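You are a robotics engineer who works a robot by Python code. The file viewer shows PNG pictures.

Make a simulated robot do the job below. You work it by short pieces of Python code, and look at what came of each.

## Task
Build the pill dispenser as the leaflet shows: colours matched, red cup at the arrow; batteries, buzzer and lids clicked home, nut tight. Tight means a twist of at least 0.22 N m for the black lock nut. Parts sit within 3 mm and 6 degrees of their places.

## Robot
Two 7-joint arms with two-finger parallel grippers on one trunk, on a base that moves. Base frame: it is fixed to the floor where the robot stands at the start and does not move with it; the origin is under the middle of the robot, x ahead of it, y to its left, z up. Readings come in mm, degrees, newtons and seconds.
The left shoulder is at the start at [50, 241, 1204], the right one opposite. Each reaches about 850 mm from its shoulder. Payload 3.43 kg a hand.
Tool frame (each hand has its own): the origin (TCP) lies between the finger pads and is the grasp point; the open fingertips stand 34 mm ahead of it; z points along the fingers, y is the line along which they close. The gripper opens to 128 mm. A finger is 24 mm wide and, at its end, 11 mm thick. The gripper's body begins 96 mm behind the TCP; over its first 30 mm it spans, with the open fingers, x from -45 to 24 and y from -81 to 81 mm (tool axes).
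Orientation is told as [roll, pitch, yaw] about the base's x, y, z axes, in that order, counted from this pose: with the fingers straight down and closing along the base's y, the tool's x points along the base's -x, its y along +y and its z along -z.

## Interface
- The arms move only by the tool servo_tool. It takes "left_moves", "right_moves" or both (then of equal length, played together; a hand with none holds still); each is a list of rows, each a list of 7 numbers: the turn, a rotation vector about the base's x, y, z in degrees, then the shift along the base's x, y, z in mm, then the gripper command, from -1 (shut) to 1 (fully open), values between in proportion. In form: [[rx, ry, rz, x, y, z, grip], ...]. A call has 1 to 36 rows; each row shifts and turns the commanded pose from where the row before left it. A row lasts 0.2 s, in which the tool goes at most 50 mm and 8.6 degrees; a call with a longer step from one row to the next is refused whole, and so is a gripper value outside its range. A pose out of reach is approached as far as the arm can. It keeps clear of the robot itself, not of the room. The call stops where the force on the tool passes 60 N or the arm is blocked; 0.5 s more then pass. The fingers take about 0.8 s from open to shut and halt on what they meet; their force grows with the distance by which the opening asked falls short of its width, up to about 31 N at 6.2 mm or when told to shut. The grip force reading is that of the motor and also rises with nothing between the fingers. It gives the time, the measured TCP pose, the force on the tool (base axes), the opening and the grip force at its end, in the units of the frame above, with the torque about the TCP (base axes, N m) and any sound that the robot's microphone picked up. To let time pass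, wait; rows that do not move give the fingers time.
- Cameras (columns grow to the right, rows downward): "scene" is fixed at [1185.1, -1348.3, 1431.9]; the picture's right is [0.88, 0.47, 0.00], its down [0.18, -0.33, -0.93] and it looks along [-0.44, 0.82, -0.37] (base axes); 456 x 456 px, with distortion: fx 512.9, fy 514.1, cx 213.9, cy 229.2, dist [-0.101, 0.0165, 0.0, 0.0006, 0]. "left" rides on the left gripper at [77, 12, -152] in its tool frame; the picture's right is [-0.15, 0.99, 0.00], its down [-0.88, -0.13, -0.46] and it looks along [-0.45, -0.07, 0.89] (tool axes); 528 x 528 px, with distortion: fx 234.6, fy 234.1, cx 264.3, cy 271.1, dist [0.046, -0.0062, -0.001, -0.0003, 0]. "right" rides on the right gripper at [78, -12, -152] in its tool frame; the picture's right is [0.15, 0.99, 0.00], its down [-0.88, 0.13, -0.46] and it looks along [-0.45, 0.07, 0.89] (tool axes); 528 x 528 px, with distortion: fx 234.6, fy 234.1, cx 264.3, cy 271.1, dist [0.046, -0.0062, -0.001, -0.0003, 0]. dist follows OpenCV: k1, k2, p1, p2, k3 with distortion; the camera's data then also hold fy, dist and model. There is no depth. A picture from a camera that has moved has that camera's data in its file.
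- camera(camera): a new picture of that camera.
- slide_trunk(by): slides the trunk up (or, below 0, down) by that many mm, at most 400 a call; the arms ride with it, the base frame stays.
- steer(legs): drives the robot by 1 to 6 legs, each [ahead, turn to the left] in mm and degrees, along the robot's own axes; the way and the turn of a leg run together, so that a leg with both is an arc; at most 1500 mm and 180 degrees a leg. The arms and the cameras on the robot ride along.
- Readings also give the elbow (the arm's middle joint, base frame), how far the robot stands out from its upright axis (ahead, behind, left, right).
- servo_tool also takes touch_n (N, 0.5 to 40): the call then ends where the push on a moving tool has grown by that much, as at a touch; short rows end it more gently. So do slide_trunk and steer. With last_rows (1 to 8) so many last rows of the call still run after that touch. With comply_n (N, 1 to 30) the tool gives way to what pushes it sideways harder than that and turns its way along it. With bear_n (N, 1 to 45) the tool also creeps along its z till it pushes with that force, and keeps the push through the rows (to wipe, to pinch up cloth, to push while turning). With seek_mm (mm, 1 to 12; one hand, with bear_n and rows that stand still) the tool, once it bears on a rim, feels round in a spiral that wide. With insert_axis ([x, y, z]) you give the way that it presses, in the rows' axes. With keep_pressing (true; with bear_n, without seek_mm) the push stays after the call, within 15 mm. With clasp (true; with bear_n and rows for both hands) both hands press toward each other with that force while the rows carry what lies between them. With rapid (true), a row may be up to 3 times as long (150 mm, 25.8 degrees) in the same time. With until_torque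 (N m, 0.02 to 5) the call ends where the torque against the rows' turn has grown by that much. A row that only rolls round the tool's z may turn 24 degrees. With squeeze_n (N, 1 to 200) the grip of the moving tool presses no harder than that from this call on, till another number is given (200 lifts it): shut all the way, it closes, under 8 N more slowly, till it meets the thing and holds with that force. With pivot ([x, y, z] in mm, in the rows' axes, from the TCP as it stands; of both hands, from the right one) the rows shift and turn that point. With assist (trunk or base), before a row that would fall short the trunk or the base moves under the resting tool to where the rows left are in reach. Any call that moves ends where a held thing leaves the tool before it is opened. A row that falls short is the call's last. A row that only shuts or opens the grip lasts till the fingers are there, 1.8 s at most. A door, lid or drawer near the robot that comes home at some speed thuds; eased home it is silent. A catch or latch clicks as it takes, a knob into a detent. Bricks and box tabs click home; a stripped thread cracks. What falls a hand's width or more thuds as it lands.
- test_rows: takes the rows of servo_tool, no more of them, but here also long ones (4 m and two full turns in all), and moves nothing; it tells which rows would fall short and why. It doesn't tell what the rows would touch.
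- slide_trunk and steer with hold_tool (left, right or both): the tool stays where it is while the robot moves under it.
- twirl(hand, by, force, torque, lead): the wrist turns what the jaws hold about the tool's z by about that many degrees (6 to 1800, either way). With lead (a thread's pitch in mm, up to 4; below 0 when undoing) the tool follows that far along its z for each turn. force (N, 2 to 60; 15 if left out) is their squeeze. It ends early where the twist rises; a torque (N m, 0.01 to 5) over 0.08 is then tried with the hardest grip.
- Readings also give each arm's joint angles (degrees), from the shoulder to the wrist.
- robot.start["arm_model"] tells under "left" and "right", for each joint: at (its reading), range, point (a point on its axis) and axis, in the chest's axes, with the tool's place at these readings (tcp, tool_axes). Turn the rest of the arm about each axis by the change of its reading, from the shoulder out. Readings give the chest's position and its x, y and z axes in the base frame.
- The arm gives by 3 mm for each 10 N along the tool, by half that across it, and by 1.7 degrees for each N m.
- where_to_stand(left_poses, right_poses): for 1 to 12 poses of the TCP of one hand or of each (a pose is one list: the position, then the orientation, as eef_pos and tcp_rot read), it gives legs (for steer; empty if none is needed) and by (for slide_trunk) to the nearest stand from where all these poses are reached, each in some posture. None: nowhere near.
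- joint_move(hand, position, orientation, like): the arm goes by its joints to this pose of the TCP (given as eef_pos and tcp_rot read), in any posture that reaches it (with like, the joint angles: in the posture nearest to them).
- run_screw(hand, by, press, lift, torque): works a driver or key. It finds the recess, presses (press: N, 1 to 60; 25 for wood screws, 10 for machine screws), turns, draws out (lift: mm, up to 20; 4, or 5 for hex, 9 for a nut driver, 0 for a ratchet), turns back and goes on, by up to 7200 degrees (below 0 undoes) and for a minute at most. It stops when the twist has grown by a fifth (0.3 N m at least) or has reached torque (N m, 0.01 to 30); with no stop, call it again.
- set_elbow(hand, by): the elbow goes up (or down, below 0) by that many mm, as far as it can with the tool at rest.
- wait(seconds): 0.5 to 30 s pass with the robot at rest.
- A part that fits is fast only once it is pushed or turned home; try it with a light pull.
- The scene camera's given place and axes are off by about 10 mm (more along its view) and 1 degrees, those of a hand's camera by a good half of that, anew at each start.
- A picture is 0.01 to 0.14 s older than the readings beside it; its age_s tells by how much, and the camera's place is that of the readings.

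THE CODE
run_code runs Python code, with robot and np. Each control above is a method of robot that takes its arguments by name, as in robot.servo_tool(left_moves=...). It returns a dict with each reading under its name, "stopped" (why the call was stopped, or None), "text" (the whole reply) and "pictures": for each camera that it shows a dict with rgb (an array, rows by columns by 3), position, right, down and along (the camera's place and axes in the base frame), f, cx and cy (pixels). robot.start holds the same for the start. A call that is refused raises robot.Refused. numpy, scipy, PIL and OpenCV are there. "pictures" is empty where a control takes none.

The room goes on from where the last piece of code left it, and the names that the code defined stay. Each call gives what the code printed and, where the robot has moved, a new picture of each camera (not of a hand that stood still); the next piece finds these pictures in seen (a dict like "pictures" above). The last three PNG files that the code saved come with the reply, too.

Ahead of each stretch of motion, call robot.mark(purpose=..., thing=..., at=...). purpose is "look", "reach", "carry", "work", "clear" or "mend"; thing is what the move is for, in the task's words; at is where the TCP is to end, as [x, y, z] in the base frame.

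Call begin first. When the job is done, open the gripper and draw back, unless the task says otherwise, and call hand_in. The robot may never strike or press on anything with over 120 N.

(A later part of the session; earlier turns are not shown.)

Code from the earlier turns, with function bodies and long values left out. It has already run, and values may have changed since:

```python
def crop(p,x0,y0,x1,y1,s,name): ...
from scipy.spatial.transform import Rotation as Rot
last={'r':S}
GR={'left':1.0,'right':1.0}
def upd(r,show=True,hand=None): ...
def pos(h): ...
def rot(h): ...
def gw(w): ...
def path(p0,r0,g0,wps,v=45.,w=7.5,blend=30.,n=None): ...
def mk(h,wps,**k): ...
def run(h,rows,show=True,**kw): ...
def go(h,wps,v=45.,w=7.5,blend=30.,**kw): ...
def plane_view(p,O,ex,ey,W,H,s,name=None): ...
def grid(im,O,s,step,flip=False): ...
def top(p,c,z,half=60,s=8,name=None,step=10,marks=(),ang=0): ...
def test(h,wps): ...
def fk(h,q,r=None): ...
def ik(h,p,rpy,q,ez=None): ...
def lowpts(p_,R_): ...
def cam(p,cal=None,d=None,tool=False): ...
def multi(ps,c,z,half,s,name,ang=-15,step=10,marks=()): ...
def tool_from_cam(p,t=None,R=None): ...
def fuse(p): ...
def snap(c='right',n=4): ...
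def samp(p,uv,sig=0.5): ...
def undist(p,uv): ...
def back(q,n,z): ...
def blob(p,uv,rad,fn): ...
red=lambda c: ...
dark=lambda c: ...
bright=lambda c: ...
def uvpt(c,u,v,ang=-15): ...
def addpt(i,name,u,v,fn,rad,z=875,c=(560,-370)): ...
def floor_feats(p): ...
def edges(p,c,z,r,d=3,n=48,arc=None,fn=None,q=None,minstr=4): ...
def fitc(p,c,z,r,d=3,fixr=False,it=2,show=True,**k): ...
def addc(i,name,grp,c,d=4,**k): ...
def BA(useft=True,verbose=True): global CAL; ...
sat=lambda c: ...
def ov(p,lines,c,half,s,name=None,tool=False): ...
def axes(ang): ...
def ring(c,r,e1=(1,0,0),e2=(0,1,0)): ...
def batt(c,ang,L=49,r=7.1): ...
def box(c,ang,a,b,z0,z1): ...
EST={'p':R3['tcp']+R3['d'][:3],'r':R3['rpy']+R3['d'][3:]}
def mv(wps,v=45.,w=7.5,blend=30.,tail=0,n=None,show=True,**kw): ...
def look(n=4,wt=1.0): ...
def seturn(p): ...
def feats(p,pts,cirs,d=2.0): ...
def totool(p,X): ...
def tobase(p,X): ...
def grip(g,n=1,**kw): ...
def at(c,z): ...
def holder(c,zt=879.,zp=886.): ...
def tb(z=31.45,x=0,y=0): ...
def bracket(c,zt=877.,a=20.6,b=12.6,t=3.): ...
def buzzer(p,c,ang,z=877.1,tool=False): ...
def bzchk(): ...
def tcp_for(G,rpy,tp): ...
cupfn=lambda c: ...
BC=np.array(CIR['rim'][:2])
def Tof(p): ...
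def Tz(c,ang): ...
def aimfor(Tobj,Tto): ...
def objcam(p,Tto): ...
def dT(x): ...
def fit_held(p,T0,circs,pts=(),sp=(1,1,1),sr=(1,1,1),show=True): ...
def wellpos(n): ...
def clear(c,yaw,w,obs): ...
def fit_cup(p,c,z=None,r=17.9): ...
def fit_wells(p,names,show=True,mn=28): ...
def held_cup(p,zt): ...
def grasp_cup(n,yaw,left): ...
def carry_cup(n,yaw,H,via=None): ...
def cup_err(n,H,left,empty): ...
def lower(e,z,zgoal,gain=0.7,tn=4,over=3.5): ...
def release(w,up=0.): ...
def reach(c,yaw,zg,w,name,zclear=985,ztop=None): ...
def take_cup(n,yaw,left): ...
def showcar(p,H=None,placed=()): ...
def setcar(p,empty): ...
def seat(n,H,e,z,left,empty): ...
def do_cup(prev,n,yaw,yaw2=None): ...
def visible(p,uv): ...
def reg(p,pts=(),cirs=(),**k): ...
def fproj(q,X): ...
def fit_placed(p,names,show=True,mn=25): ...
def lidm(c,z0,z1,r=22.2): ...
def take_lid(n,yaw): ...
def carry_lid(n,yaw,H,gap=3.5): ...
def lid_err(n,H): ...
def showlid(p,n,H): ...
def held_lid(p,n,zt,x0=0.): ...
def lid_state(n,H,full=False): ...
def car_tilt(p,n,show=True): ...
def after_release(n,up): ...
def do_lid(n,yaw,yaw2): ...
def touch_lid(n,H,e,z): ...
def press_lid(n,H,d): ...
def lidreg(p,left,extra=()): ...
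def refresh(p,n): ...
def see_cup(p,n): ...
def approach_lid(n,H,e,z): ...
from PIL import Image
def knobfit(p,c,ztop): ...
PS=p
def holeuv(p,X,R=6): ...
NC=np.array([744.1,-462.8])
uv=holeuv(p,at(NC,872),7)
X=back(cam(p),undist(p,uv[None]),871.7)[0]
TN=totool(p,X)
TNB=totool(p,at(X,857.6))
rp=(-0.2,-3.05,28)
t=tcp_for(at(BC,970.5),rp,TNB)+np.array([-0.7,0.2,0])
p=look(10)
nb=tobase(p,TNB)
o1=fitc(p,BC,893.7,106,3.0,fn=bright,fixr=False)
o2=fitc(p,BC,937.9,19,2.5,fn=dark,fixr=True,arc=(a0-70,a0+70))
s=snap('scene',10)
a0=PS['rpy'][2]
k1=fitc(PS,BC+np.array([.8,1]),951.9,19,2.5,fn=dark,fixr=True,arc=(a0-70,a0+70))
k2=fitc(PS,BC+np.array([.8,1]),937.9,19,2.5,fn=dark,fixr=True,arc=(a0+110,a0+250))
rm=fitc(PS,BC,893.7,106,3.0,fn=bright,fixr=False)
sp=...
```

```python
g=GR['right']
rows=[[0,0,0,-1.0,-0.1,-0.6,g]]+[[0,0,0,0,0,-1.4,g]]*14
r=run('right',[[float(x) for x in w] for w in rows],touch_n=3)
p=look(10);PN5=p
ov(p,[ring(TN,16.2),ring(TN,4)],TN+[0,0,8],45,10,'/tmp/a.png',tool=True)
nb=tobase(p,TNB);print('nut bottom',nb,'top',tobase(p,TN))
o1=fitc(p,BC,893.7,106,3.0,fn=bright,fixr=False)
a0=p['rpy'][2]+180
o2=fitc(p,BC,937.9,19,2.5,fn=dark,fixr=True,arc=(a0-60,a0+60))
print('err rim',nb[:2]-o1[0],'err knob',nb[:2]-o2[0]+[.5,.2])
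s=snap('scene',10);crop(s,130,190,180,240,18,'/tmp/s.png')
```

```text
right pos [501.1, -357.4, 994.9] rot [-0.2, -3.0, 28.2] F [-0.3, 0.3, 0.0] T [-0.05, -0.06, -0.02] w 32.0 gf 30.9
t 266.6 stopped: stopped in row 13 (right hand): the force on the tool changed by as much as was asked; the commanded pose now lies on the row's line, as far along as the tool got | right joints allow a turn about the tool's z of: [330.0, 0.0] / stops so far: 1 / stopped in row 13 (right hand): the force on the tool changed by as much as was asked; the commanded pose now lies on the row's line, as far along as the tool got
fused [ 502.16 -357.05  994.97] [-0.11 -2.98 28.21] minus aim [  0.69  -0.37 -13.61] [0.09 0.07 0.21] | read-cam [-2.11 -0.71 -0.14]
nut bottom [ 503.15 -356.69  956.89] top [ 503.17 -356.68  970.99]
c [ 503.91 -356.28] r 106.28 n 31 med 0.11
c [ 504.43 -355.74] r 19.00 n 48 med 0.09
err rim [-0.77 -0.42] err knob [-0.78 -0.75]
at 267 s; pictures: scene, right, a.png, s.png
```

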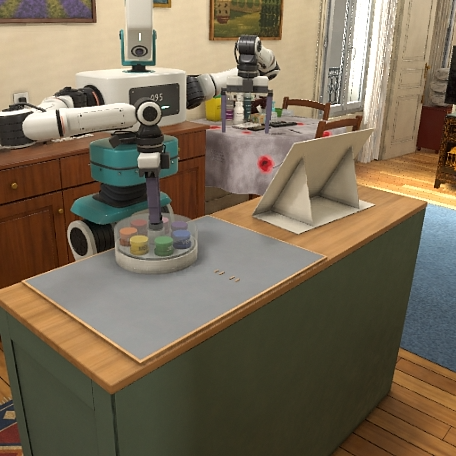

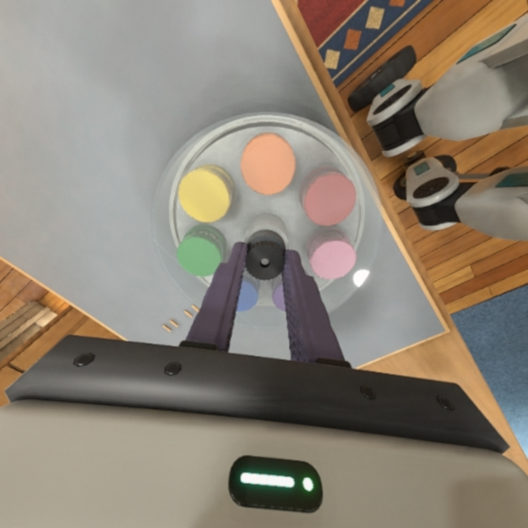

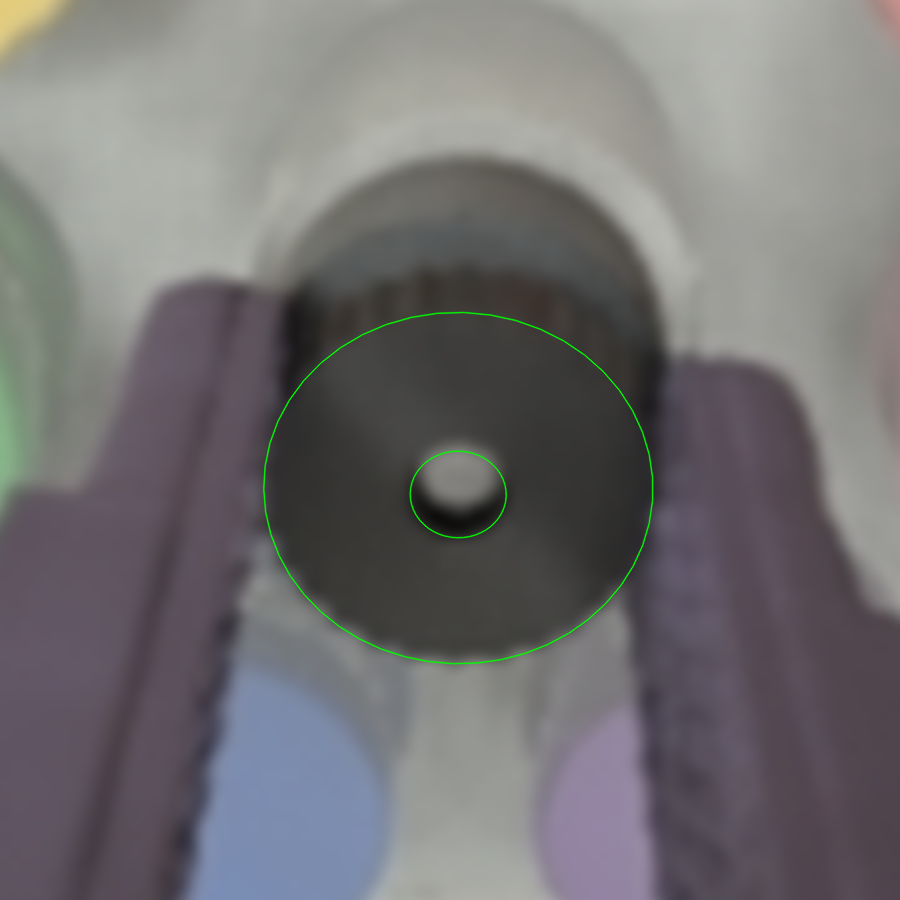

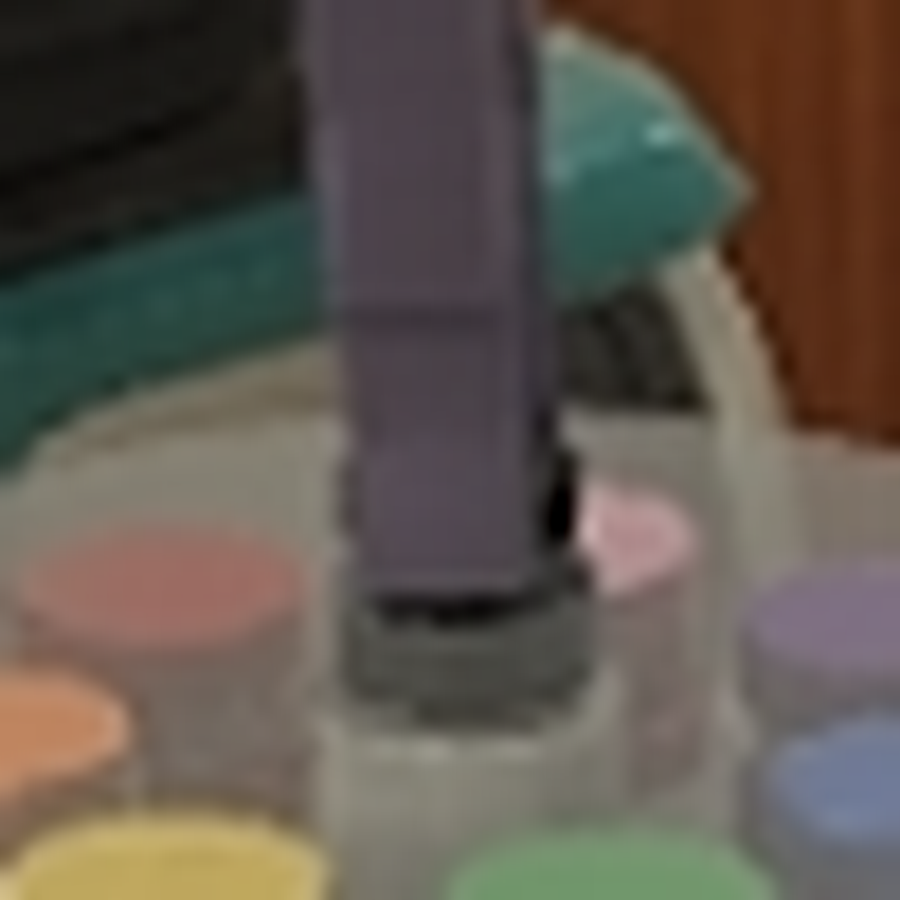

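```python
S0=snap('scene',10)
piv=tobase(PN5,(TN+TNB)/2)-PN5['tcp'];print(piv)
g=GR['right']
steps=[3.,6.]+[8.5]*32+[7.,4.]
rows=[[0.,0.,-a,0.,0.,0.,g] for a in steps]
rows[0][3:5]=[0.5,0.4]
robot.mark(purpose='work',thing='black lock nut',at=[503.,-356.,991.])
r=run('right',rows,bear_n=4,until_torque=0.15,pivot=[float(x) for x in piv])
print(r['text'])
EST['p']=pos('right');EST['r']=rot('right')
p=look(10);PN6=p
ov(p,[ring(TN,16.2),ring(TN,4)],TN+[0,0,8],45,10,'/tmp/a.png',tool=True)
nb=tobase(p,TNB);print('nut bottom',nb,'top',tobase(p,TN))
o1=fitc(p,BC,893.7,106,3.0,fn=bright,fixr=False)
s=snap('scene',10)
Image.fromarray(np.hstack([np.array(Image.fromarray(x['rgb']).crop((105,185,210,280)).resize((840,760),Image.LANCZOS)) for x in (S0,s)])).save('/tmp/s.png')
```

```text
[  1.     0.36 -31.03]
right pos [504.1, -358.0, 992.6] rot [-0.3, -3.0, 96.0] F [0.8, -3.4, 2.7] T [-0.09, -0.03, 0.03] w 32.0 gf 30.9
t 274.2 stopped: None | right joints allow a turn about the tool's z of: [40.0, -290.0] / stops so far: 1
time_s: 274.2
left_eef_pos: [514.1, 151.5, 1128.9]
left_tcp_rot: [-0.1, 0.0, -63.2]
left_wrist_force: [0.6, 0.4, -0.3]
left_torque: [0.0, 0.02, -0.02]
left_grip_width: 128.0
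left_finger_force: 0.0
left_joint angles: [122.8, 64.0, -88.8, 128.6, -58.8, 104.1, -161.1]
left_elbow: [457.3, 436.5, 1283.2]
right_eef_pos: [504.1, -358.0, 992.6]
right_tcp_rot: [-0.3, -3.0, 96.0]
right_wrist_force: [0.8, -3.4, 2.7]
right_torque: [-0.09, -0.03, 0.03]
right_grip_width: 32.0
right_finger_force: 30.9
right_joint angles: [84.8, 58.7, -77.9, 114.6, -87.1, 96.1, 126.5]
right_elbow: [271.4, -553.3, 1184.4]
right joints allow a turn about the tool's z of: [40.0, -290.0]
trunk travel left (down, up): [-369.0, 32.0]
robot x, y, heading: [164.0, -18.6, -13.5]
stands out: [480.0, 280.0, 570.0, 562.0]
chest position: [165.7, -18.3, 1197.9]
chest axes: [[0.9725, -0.2329, -0.0001], [0.2329, 0.9725, 0.0002], [0.0, -0.0002, 1.0]]
stops so far: 1
fused [ 503.77 -358.02  993.16] [-0.3  -2.99 95.98] minus aim [-0.33 -0.02  0.56] [-0.    0.01 -0.02] | read-cam [ 0.67  0.04 -1.13]
nut bottom [ 503.94 -356.95  955.08] top [ 503.89 -356.93  969.18]
c [ 503.88 -356.4 ] r 105.95 n 34 med 0.10
at 274 s; pictures: scene, right, a.png, s.png
```

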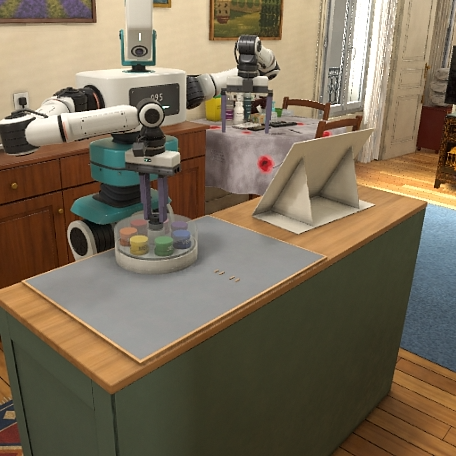

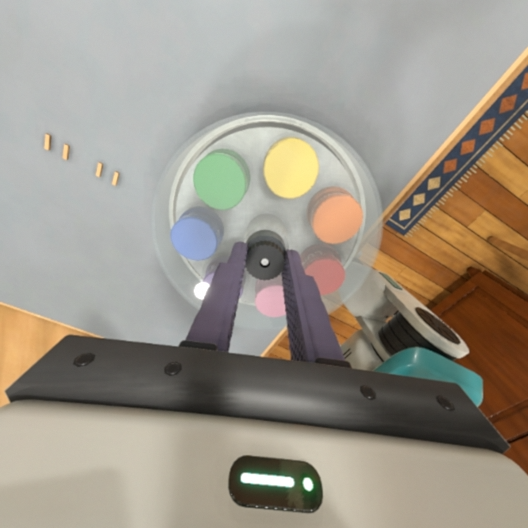

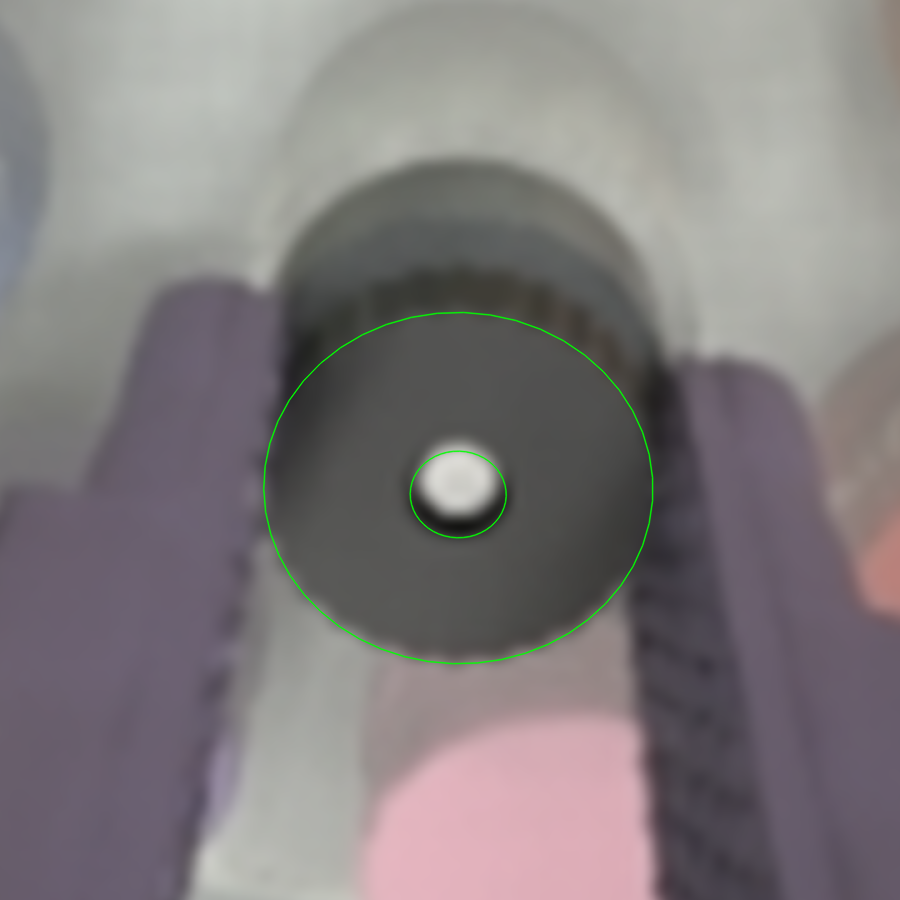

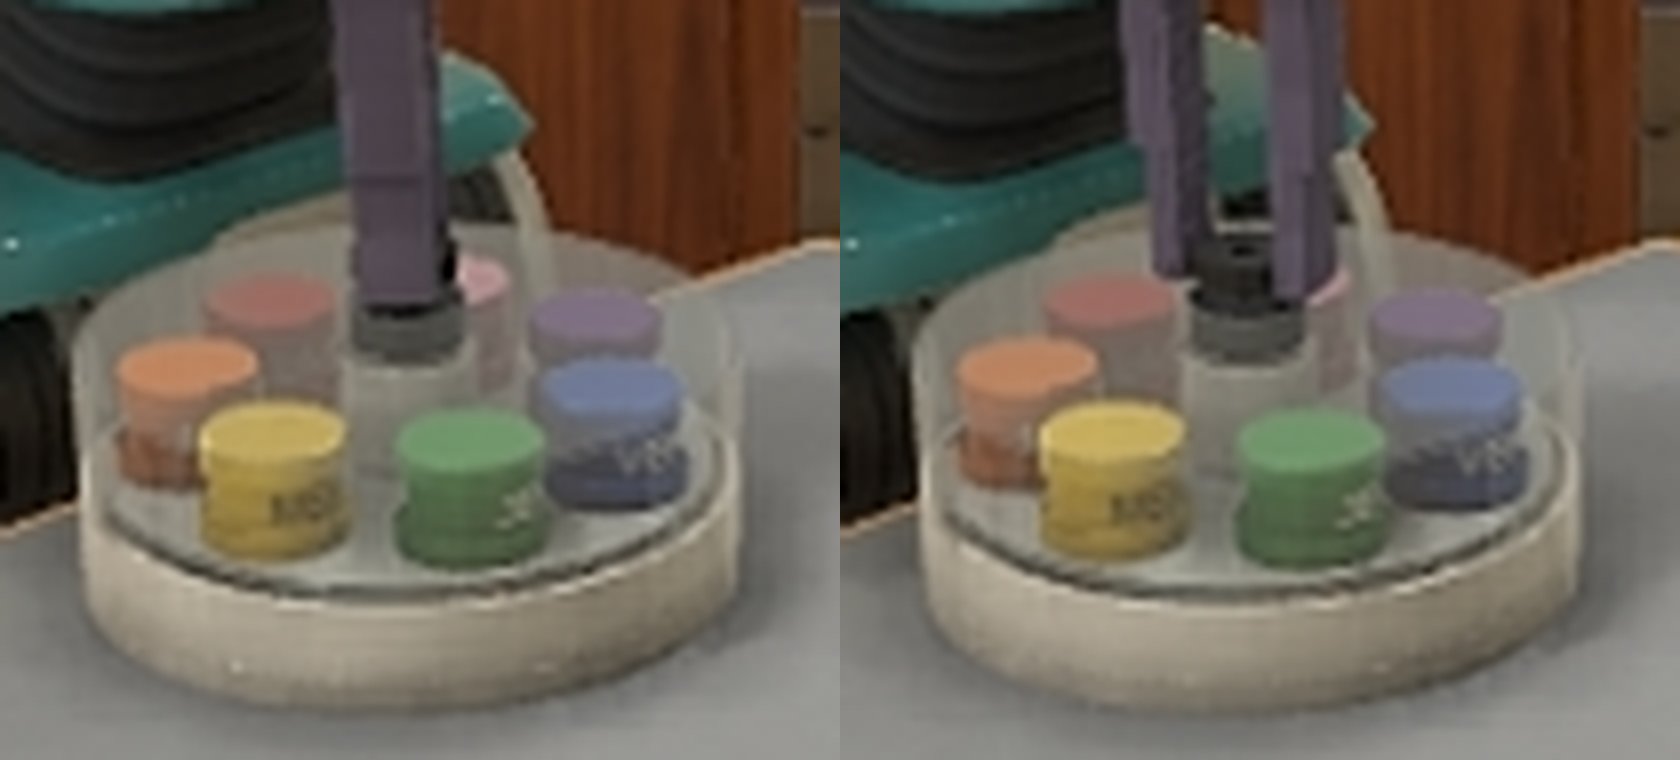

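```python
Rc=Rot.from_euler('xyz',(-0.2,-3.05,96),degrees=True);Rs=Rot.from_euler('xyz',(0,0,96),degrees=True)
rv=np.degrees((Rs*Rc.inv()).as_rotvec())
sh=tobase(PN6,(TN+TNB)/2)-PN6['tcp'];print(rv,sh)
go_=gw(42)
rows=[[0,0,0,0,0,0.8,GR['right']],[0,0,0,0,0,0,go_],[*rv,sh[0],sh[1],0,go_]]
back_=[10.]+[23.]*11+[20.,9.]
print(sum(back_))
rows+=[[0,0,a,0,0,0,go_] for a in back_]+[[0,0,0,0,0,0,go_]]
rows=[[float(x) for x in w] for w in rows]
print(robot.test_rows(right_moves=rows)['text'])
r=run('right',rows)
EST['p']=pos('right');EST['r']=np.array([0,0,28.])
p=look(10);PN7=p
def nutfit(p,zt,c0=None):
    a0=p['rpy'][2]
    o=fitc(p,BC+np.array([.7,.3]) if c0 is None else c0,zt,16.1,2.2,fn=dark,fixr=True,arc=(a0-65,a0+65))
    return o[0]
nc=nutfit(p,969.2);print(totool(p,at(nc,969.2)))
o1=fitc(p,BC,893.7,106,3.0,fn=bright,fixr=False);print(o1[0]-p['tcp'][:2])
ov(p,[ring(at(nc,969.2),16.1),ring(at(nc,969.2),4)],at(BC,960),45,10,'/tmp/a.png');
```

```text
[-3.05 -0.12  0.01] [  0.15   1.08 -31.03]
292.0
every row is in reach
right pos [504.3, -355.4, 991.8] rot [0.2, -0.2, 28.5] F [0.4, 0.3, 0.3] T [0.0, -0.01, -0.01] w 41.9 gf 0.1
t 278.2 stopped: None | right joints allow a turn about the tool's z of: [330.0, 0.0] / stops so far: 1
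fused [ 504.11 -355.76  992.22] [ 0.17 -0.14 28.48] minus aim [-0.19 -0.36  0.42] [ 0.17 -0.14  0.48] | read-cam [ 0.38  0.71 -0.83]
c [ 503.93 -356.34] r 16.10 n 48 med 0.15
[ 0.5  -0.49 23.01]
c [ 503.83 -356.35] r 105.81 n 28 med 0.10
[-0.28 -0.59]
at 278 s; pictures: scene, right, a.png
```

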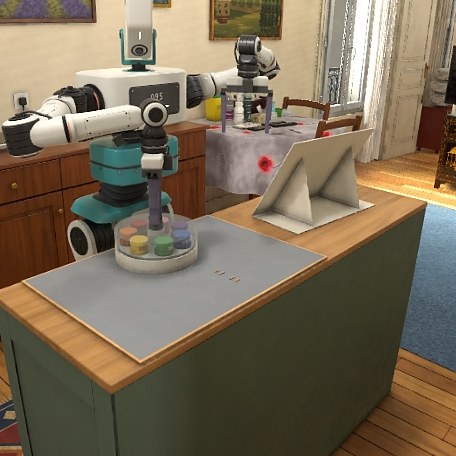

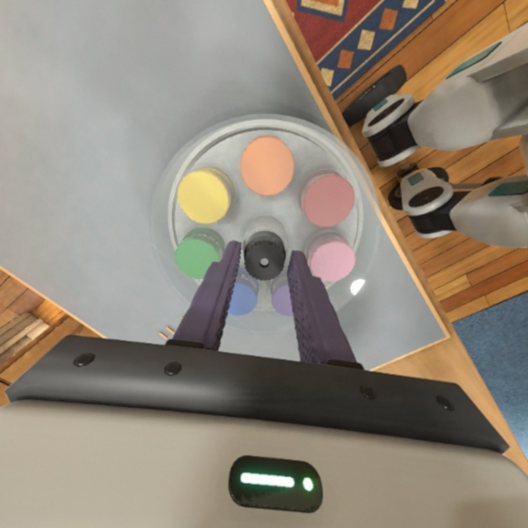

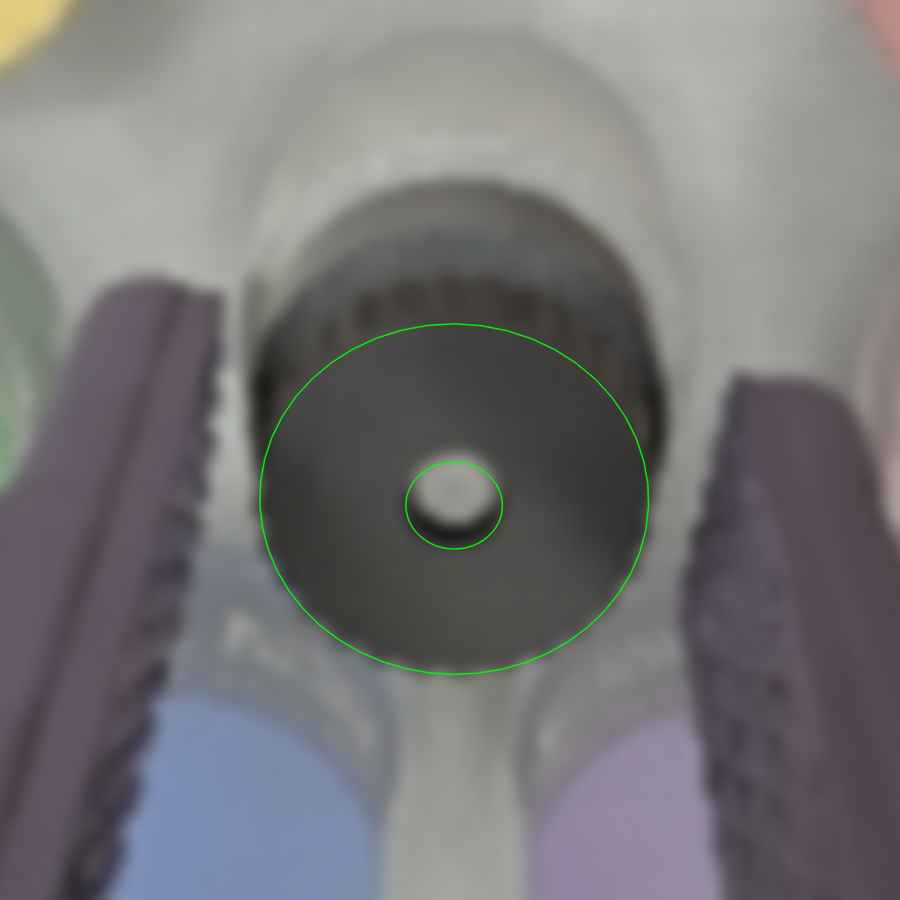

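```python
r=run('right',[[0.,0.,0.,-0.2,-0.45,0.,GR['right']],[0.]*6+[-1.]])
steps=[5.,9.]+[12.]*24+[10.,6.]
print(sum(steps))
r=run('right',[[0.,0.,-a,0.,0.,0.,-1.] for a in steps],bear_n=4,until_torque=0.12)
EST['p']=pos('right');EST['r']=rot('right')
p=look(10);PN8=p
TN2=np.array([0.3,0,23.])
ov(p,[ring(TN2,16.1),ring(TN2,4)],TN2+[0,0,8],45,10,'/tmp/a.png',tool=True)
print('top',tobase(p,TN2))
o1=fitc(p,BC,893.7,106,3.0,fn=bright,fixr=False)
s=snap('scene',10)
Image.fromarray(np.hstack([np.array(Image.fromarray(x['rgb']).crop((105,185,210,280)).resize((840,760),Image.LANCZOS)) for x in (S0,s)])).save('/tmp/s.png')
```

```text
right pos [503.4, -356.2, 992.2] rot [0.1, -0.1, 28.4] F [0.7, -0.9, -0.2] T [0.01, -0.05, -0.01] w 31.6 gf 30.7
t 279.4 stopped: None | right joints allow a turn about the tool's z of: [330.0, 0.0] / stops so far: 1
318.0
right pos [503.4, -355.8, 991.7] rot [0.1, -0.1, 70.0] F [0.6, 0.1, 2.5] T [0.0, 0.03, 0.01] w 31.6 gf 30.6
t 285.4 stopped: None | right joints allow a turn about the tool's z of: [20.0, -320.0] / stops so far: 1
fused [ 503.45 -356.16  991.96] [ 0.07 -0.16 70.06] minus aim [ 0.05 -0.36  0.26] [-0.03 -0.06  0.06] | read-cam [-0.1   0.73 -0.51]
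top [ 503.35 -356.38  968.96]
c [ 503.61 -355.81] r 106.19 n 31 med 0.11
at 285 s; pictures: scene, right, a.png, s.png
```

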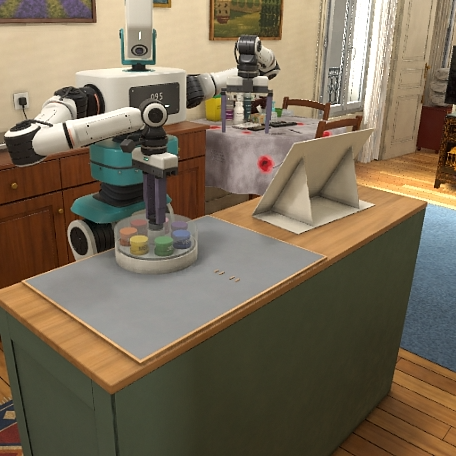

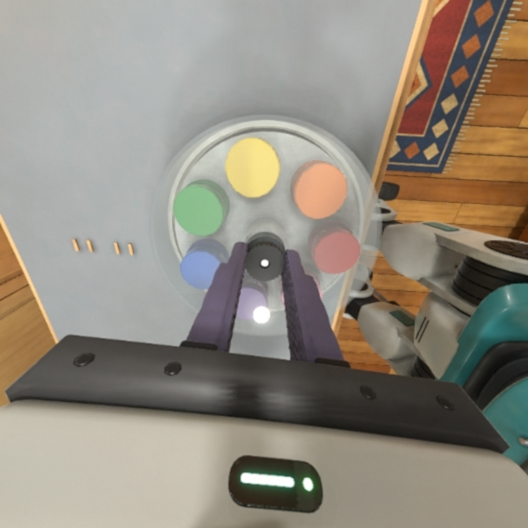

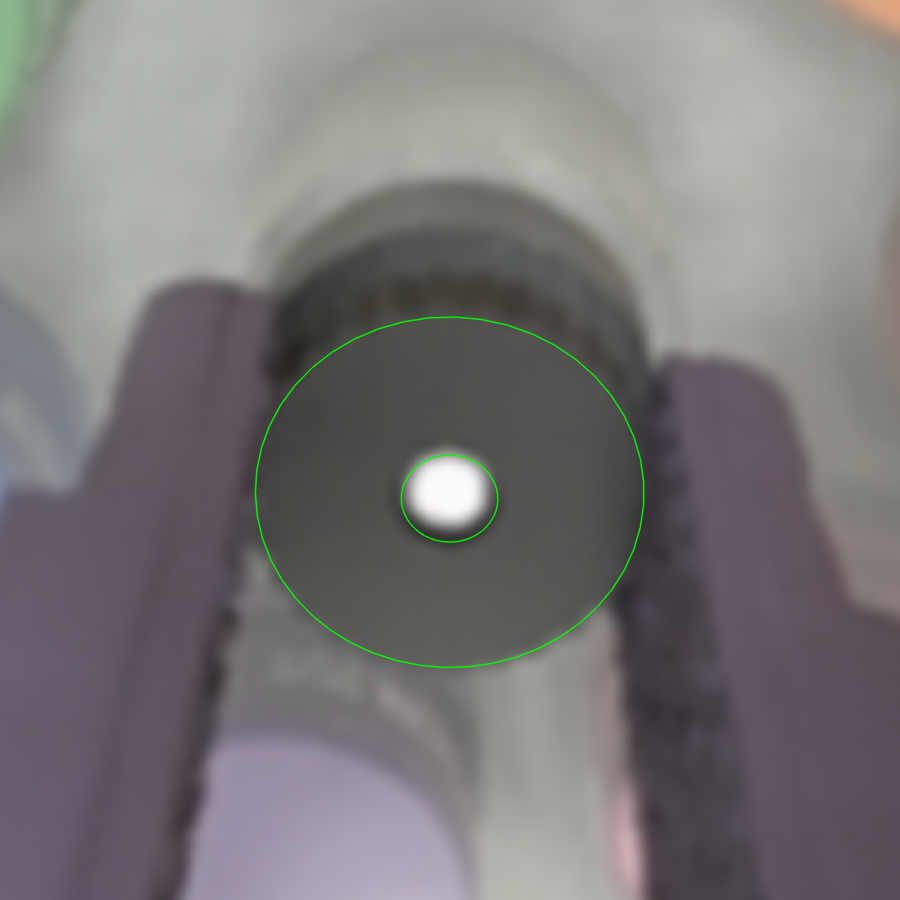

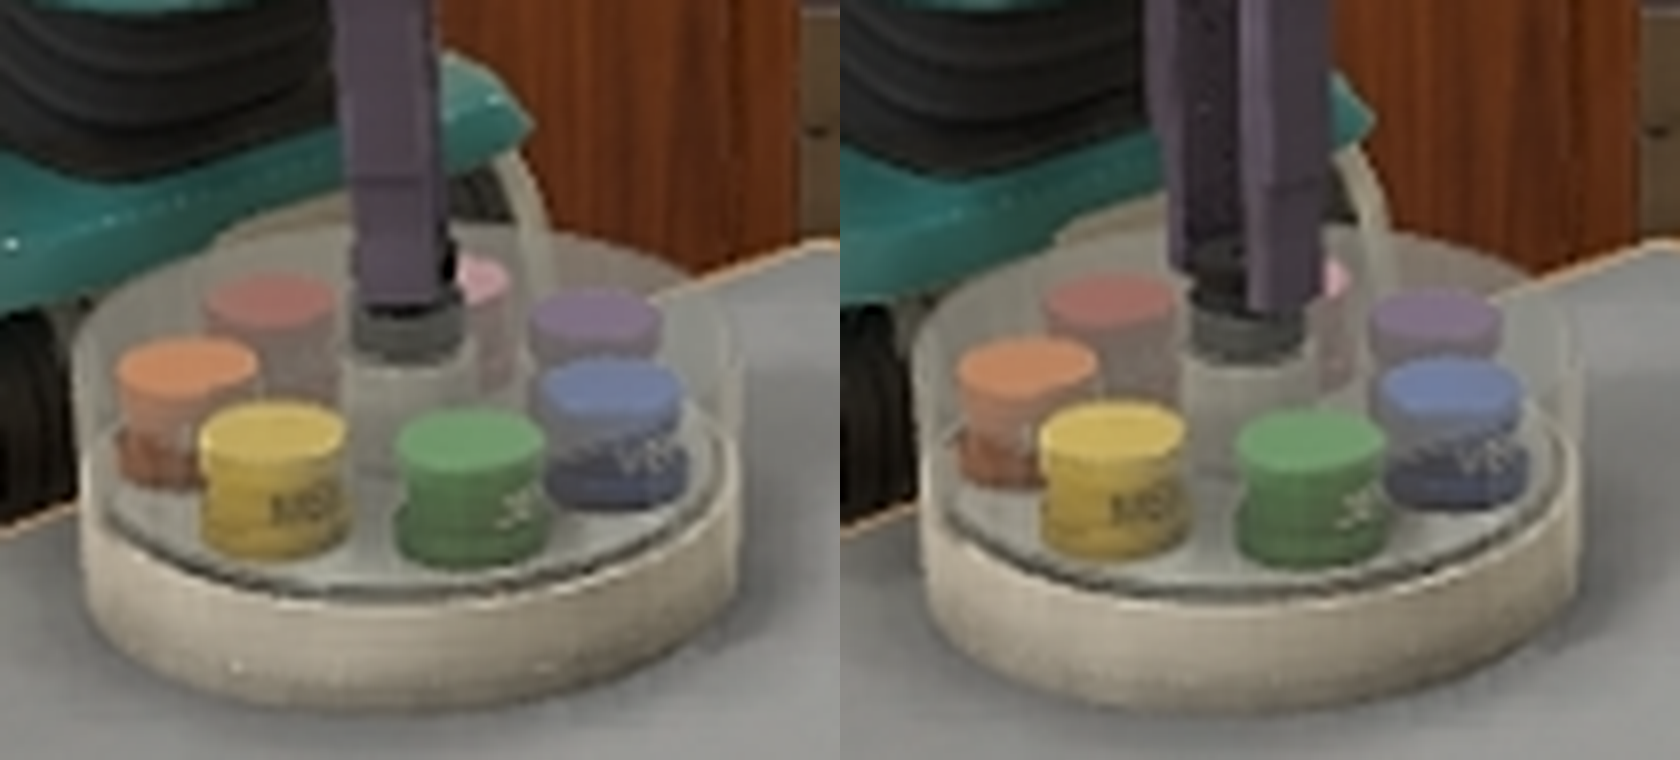

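```python
def nuth(p,show=True):
    a0=p['rpy'][2];q=cam(p)
    kb=fitc(p,BC+np.array([1,.5]),937.9,19,2.5,fn=dark,fixr=True,arc=(a0+120,a0+240),show=False)[0]
    sp=fitc(p,kb+np.array([-.5,-.2]),964.5,3.3,1.8,fn=bright,arc=(a0-180,a0+172),show=False)
    nc=fitc(p,sp[0],969,16.1,2.4,fn=dark,fixr=True,arc=(a0-45,a0+45),show=False,minstr=2)[0]
    u=np.array([np.cos(np.radians(a0)),np.sin(np.radians(a0))])
    tn=np.linalg.norm(q['position'][:2]-(nc+16*u))/(q['position'][2]-969)
    z1=969+((nc-sp[0])@u)/tn;z2=969+((nc-kb-np.array([.5,.2])*-1)@u)/tn
    print('tcp z %.2f'%p['tcp'][2],'spindle',sp[0],'r %.2f'%sp[1],'knob',kb,'nut',nc,'z by spindle %.2f by knob %.2f'%(z1,z2))
    return nc,sp,kb
for pp in (PN5,PN6,PN7,PN8): nuth(pp)
ims=[]
for pp in (PN5,PN6,PN7,PN8):
    g=pp.copy();g['rgb']=(255*(pp['rgb']/255.)**0.6).astype(np.uint8)
    ims.append(ov(g,[],TN2+[0,0,8],32,12,tool=True))
Image.fromarray(np.vstack([np.hstack(ims[:2]),np.hstack(ims[2:])])).save('/tmp/a.png')
```

```text
tcp z 994.97 spindle [ 504.53 -355.69] r 3.08 knob [ 504.42 -355.74] nut [ 504.53 -355.8 ] z by spindle 968.92 by knob 969.95
tcp z 993.16 spindle [ 503.69 -355.82] r 3.22 knob [ 503.95 -355.73] nut [ 503.89 -356.49] z by spindle 967.92 by knob 968.05
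tcp z 992.22 spindle [ 504.41 -355.94] r 3.22 knob [ 504.6  -355.83] nut [ 503.99 -356.33] z by spindle 968.03 by knob 968.59
tcp z 991.96 spindle [ 503.81 -355.05] r 3.27 knob [ 503.85 -354.99] nut [ 503.77 -356.  ] z by spindle 967.42 by knob 967.91
at 285 s; pictures: a.png
```

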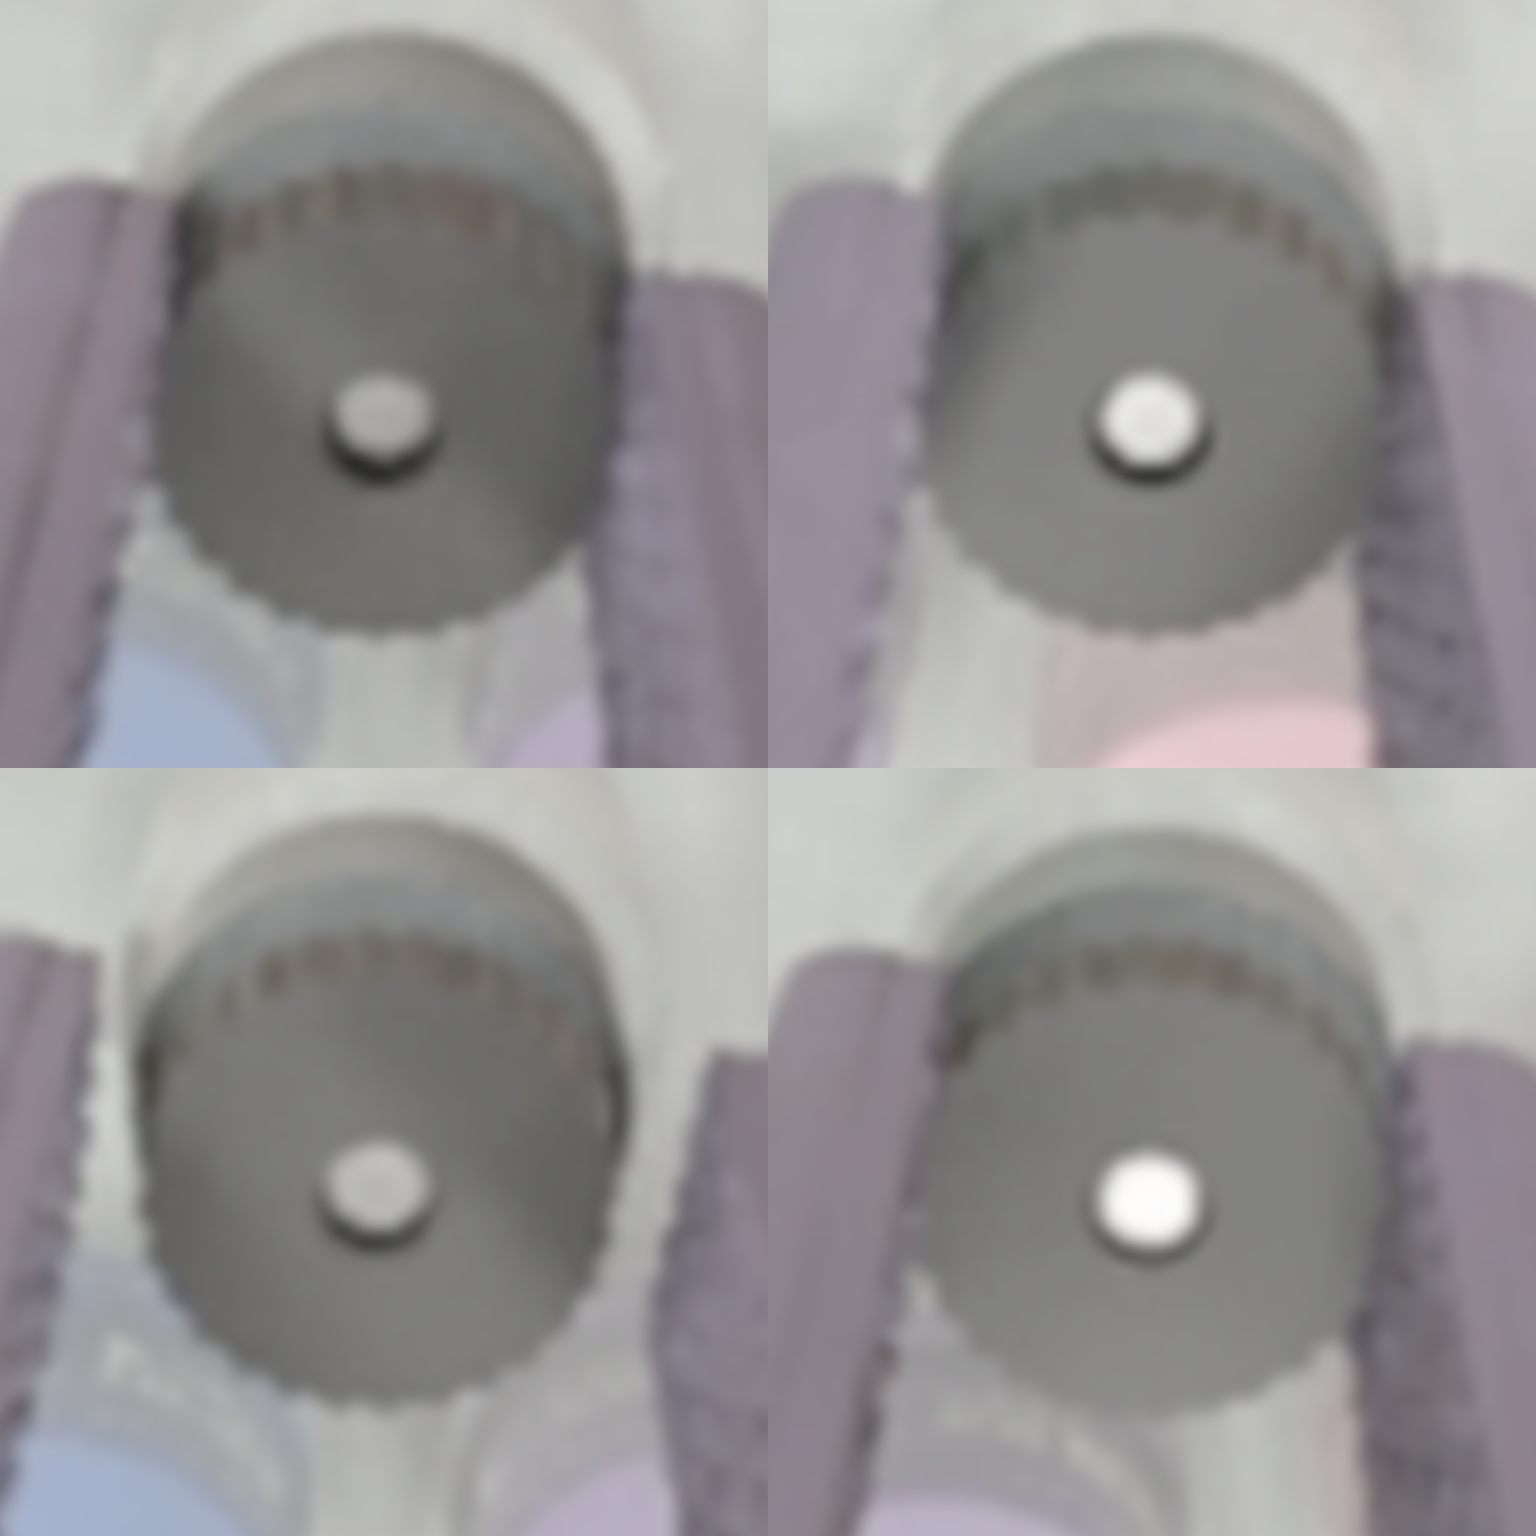

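```python
def unwind(deg,up=0.8):
    go_=gw(41)
    n=int(np.ceil((deg-20)/23.));mid=(deg-20)/n
    rows=[[0,0,0,0,0,up,GR['right']],[0,0,0,0,0,0,go_]]+[[0,0,a,0,0,0,go_] for a in [10.]+[mid]*n+[10.]]+[[0,0,0,0,0,0,-1.]]
    return [[float(x) for x in w] for w in rows]
r=run('right',unwind(318),squeeze_n=12)
p=look(6);nuth(p)
steps=[5.]+[9.1]*34+[3.6]
r=run('right',[[0.,0.,-a,0.,0.,0.,-1.] for a in steps],bear_n=4,until_torque=0.1)
EST['p']=pos('right');EST['r']=rot('right')
p=look(10);PN9=p;nuth(p)
ov(p,[ring(TN2,16.1),ring(TN2,4)],TN2+[0,0,8],45,10,'/tmp/a.png',tool=True)
s=snap('scene',10)
Image.fromarray(np.hstack([np.array(Image.fromarray(x['rgb']).crop((105,185,210,280)).resize((840,760),Image.LANCZOS)) for x in (S0,s)])).save('/tmp/s.png')
```

```text
right pos [503.5, -355.7, 990.8] rot [0.1, 0.2, 28.4] F [0.4, 0.1, 0.0] T [-0.01, 0.01, 0.02] w 32.6 gf 11.9
t 290.6 stopped: None | right joints allow a turn about the tool's z of: [330.0, 0.0] / stops so far: 1
fused [ 504.11 -355.75  990.75] [ 0.11  0.18 28.43] minus aim [ 0.71  0.05 -0.95] [  0.01   0.28 -41.57] | read-cam [-1.21  0.09  0.1 ]
tcp z 990.75 spindle [ 504.53 -355.46] r 3.28 knob [ 504.67 -355.27] nut [ 503.72 -356.13] z by spindle 967.20 by knob 967.75
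right pos [502.9, -356.9, 988.9] rot [-0.1, 0.1, 70.1] F [0.0, -0.3, 4.6] T [0.02, 0.11, 0.03] w 32.5 gf 12.1
t 298.2 stopped: None | right joints allow a turn about the tool's z of: [20.0, -320.0] / stops so far: 1
fused [ 502.98 -356.    989.38] [-0.1   0.13 70.12] minus aim [0.08 0.9  0.48] [0.   0.03 0.02] | read-cam [-0.15 -1.79 -0.96]
tcp z 989.38 spindle [ 503.23 -355.52] r 3.17 knob [ 503.35 -355.41] nut [ 502.99 -357.23] z by spindle 966.02 by knob 966.40
at 298 s; pictures: scene, a.png, s.png
```

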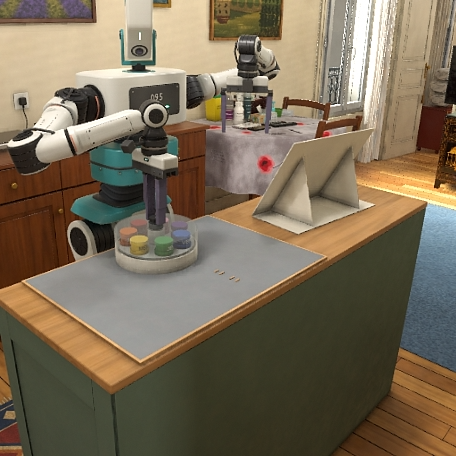

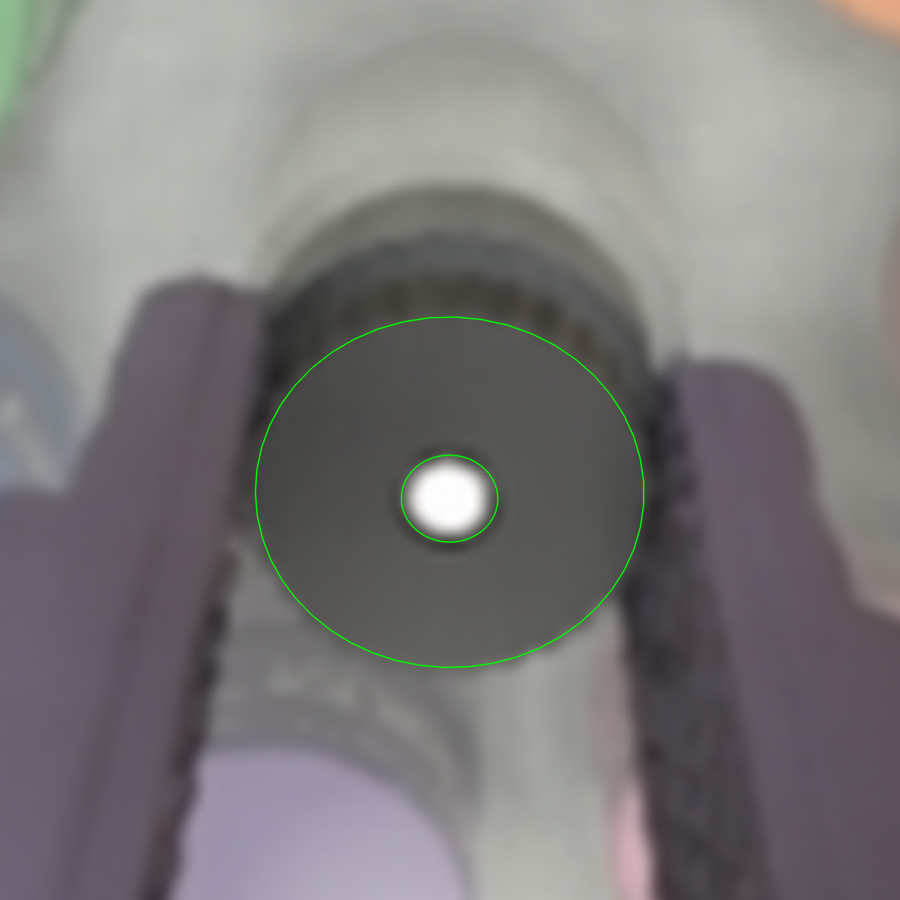

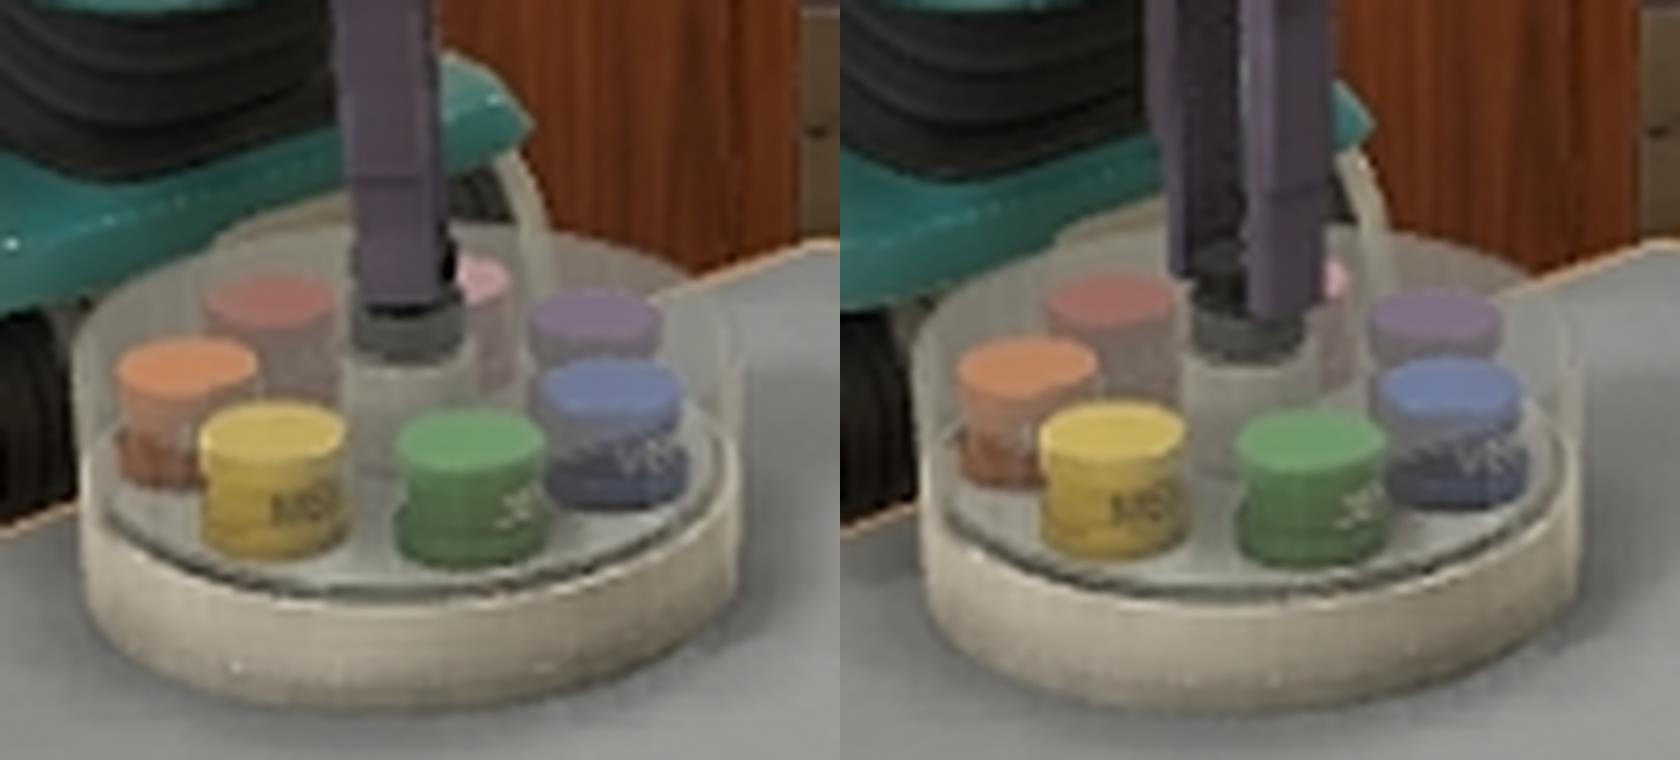

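```python
print(last['r']['right_elbow'])
r=run('right',unwind(318,up=1.8),squeeze_n=15)
p=look(6);nuth(p);print(last['r']['right_elbow'])
steps=[4.]+[7.]*34+[4.]
r=run('right',[[0.,0.,-a,0.,0.,0.,-1.] for a in steps],bear_n=6,until_torque=0.1)
EST['p']=pos('right');EST['r']=rot('right')
p=look(10);PN10=p;nuth(p)
ov(p,[ring(TN2,16.1),ring(TN2,4)],TN2+[0,0,8],45,10,'/tmp/a.png',tool=True)
s=snap('scene',10)
Image.fromarray(np.hstack([np.array(Image.fromarray(x['rgb']).crop((105,185,210,280)).resize((840,760),Image.LANCZOS)) for x in (S0,s)])).save('/tmp/s.png')
```

```text
[284.1, -542.7, 1141.2]
right pos [503.1, -356.8, 989.3] rot [0.1, -0.2, 28.1] F [-0.5, -0.6, -0.1] T [0.0, -0.02, 0.02] w 32.3 gf 14.0
t 303.4 stopped: None | right joints allow a turn about the tool's z of: [330.0, 0.0] / stops so far: 1
fused [ 503.71 -356.45  989.8 ] [ 0.07 -0.21 28.13] minus aim [0.81 0.45 0.9 ] [  0.17  -0.31 -41.97] | read-cam [-1.22 -0.69 -1.  ]
tcp z 989.80 spindle [ 504.05 -356.29] r 3.14 knob [ 504.19 -356.11] nut [ 502.58 -357.23] z by spindle 965.96 by knob 966.52
[278.4, -546.8, 1161.7]
right pos [502.3, -356.3, 988.2] rot [-0.2, -0.1, -109.0] F [-0.2, -0.7, 0.9] T [-0.04, -0.03, -0.12] w 31.8 gf 13.2
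t 308.2 stopped: stopped in row 21 (right hand): the torque grew by the amount asked; the commanded pose is now the measured one | right joints allow a turn about the tool's z of: [200.0, -140.0] / stops so far: 1 / stopped in row 21 (right hand): the torque grew by the amount asked; the commanded pose is now the measured one
fused [ 502.68 -356.55  988.28] [  -0.17   -0.12 -109.03] minus aim [ 0.38 -0.25  0.08] [ 0.03 -0.02 -0.03] | read-cam [-0.76  0.51 -0.15]
tcp z 988.28 spindle [ 502.37 -357.08] r 3.15 knob [ 502.62 -356.66] nut [ 502.93 -355.38] z by spindle 965.88 by knob 966.12
at 308 s; pictures: scene, right, a.png, s.png
```

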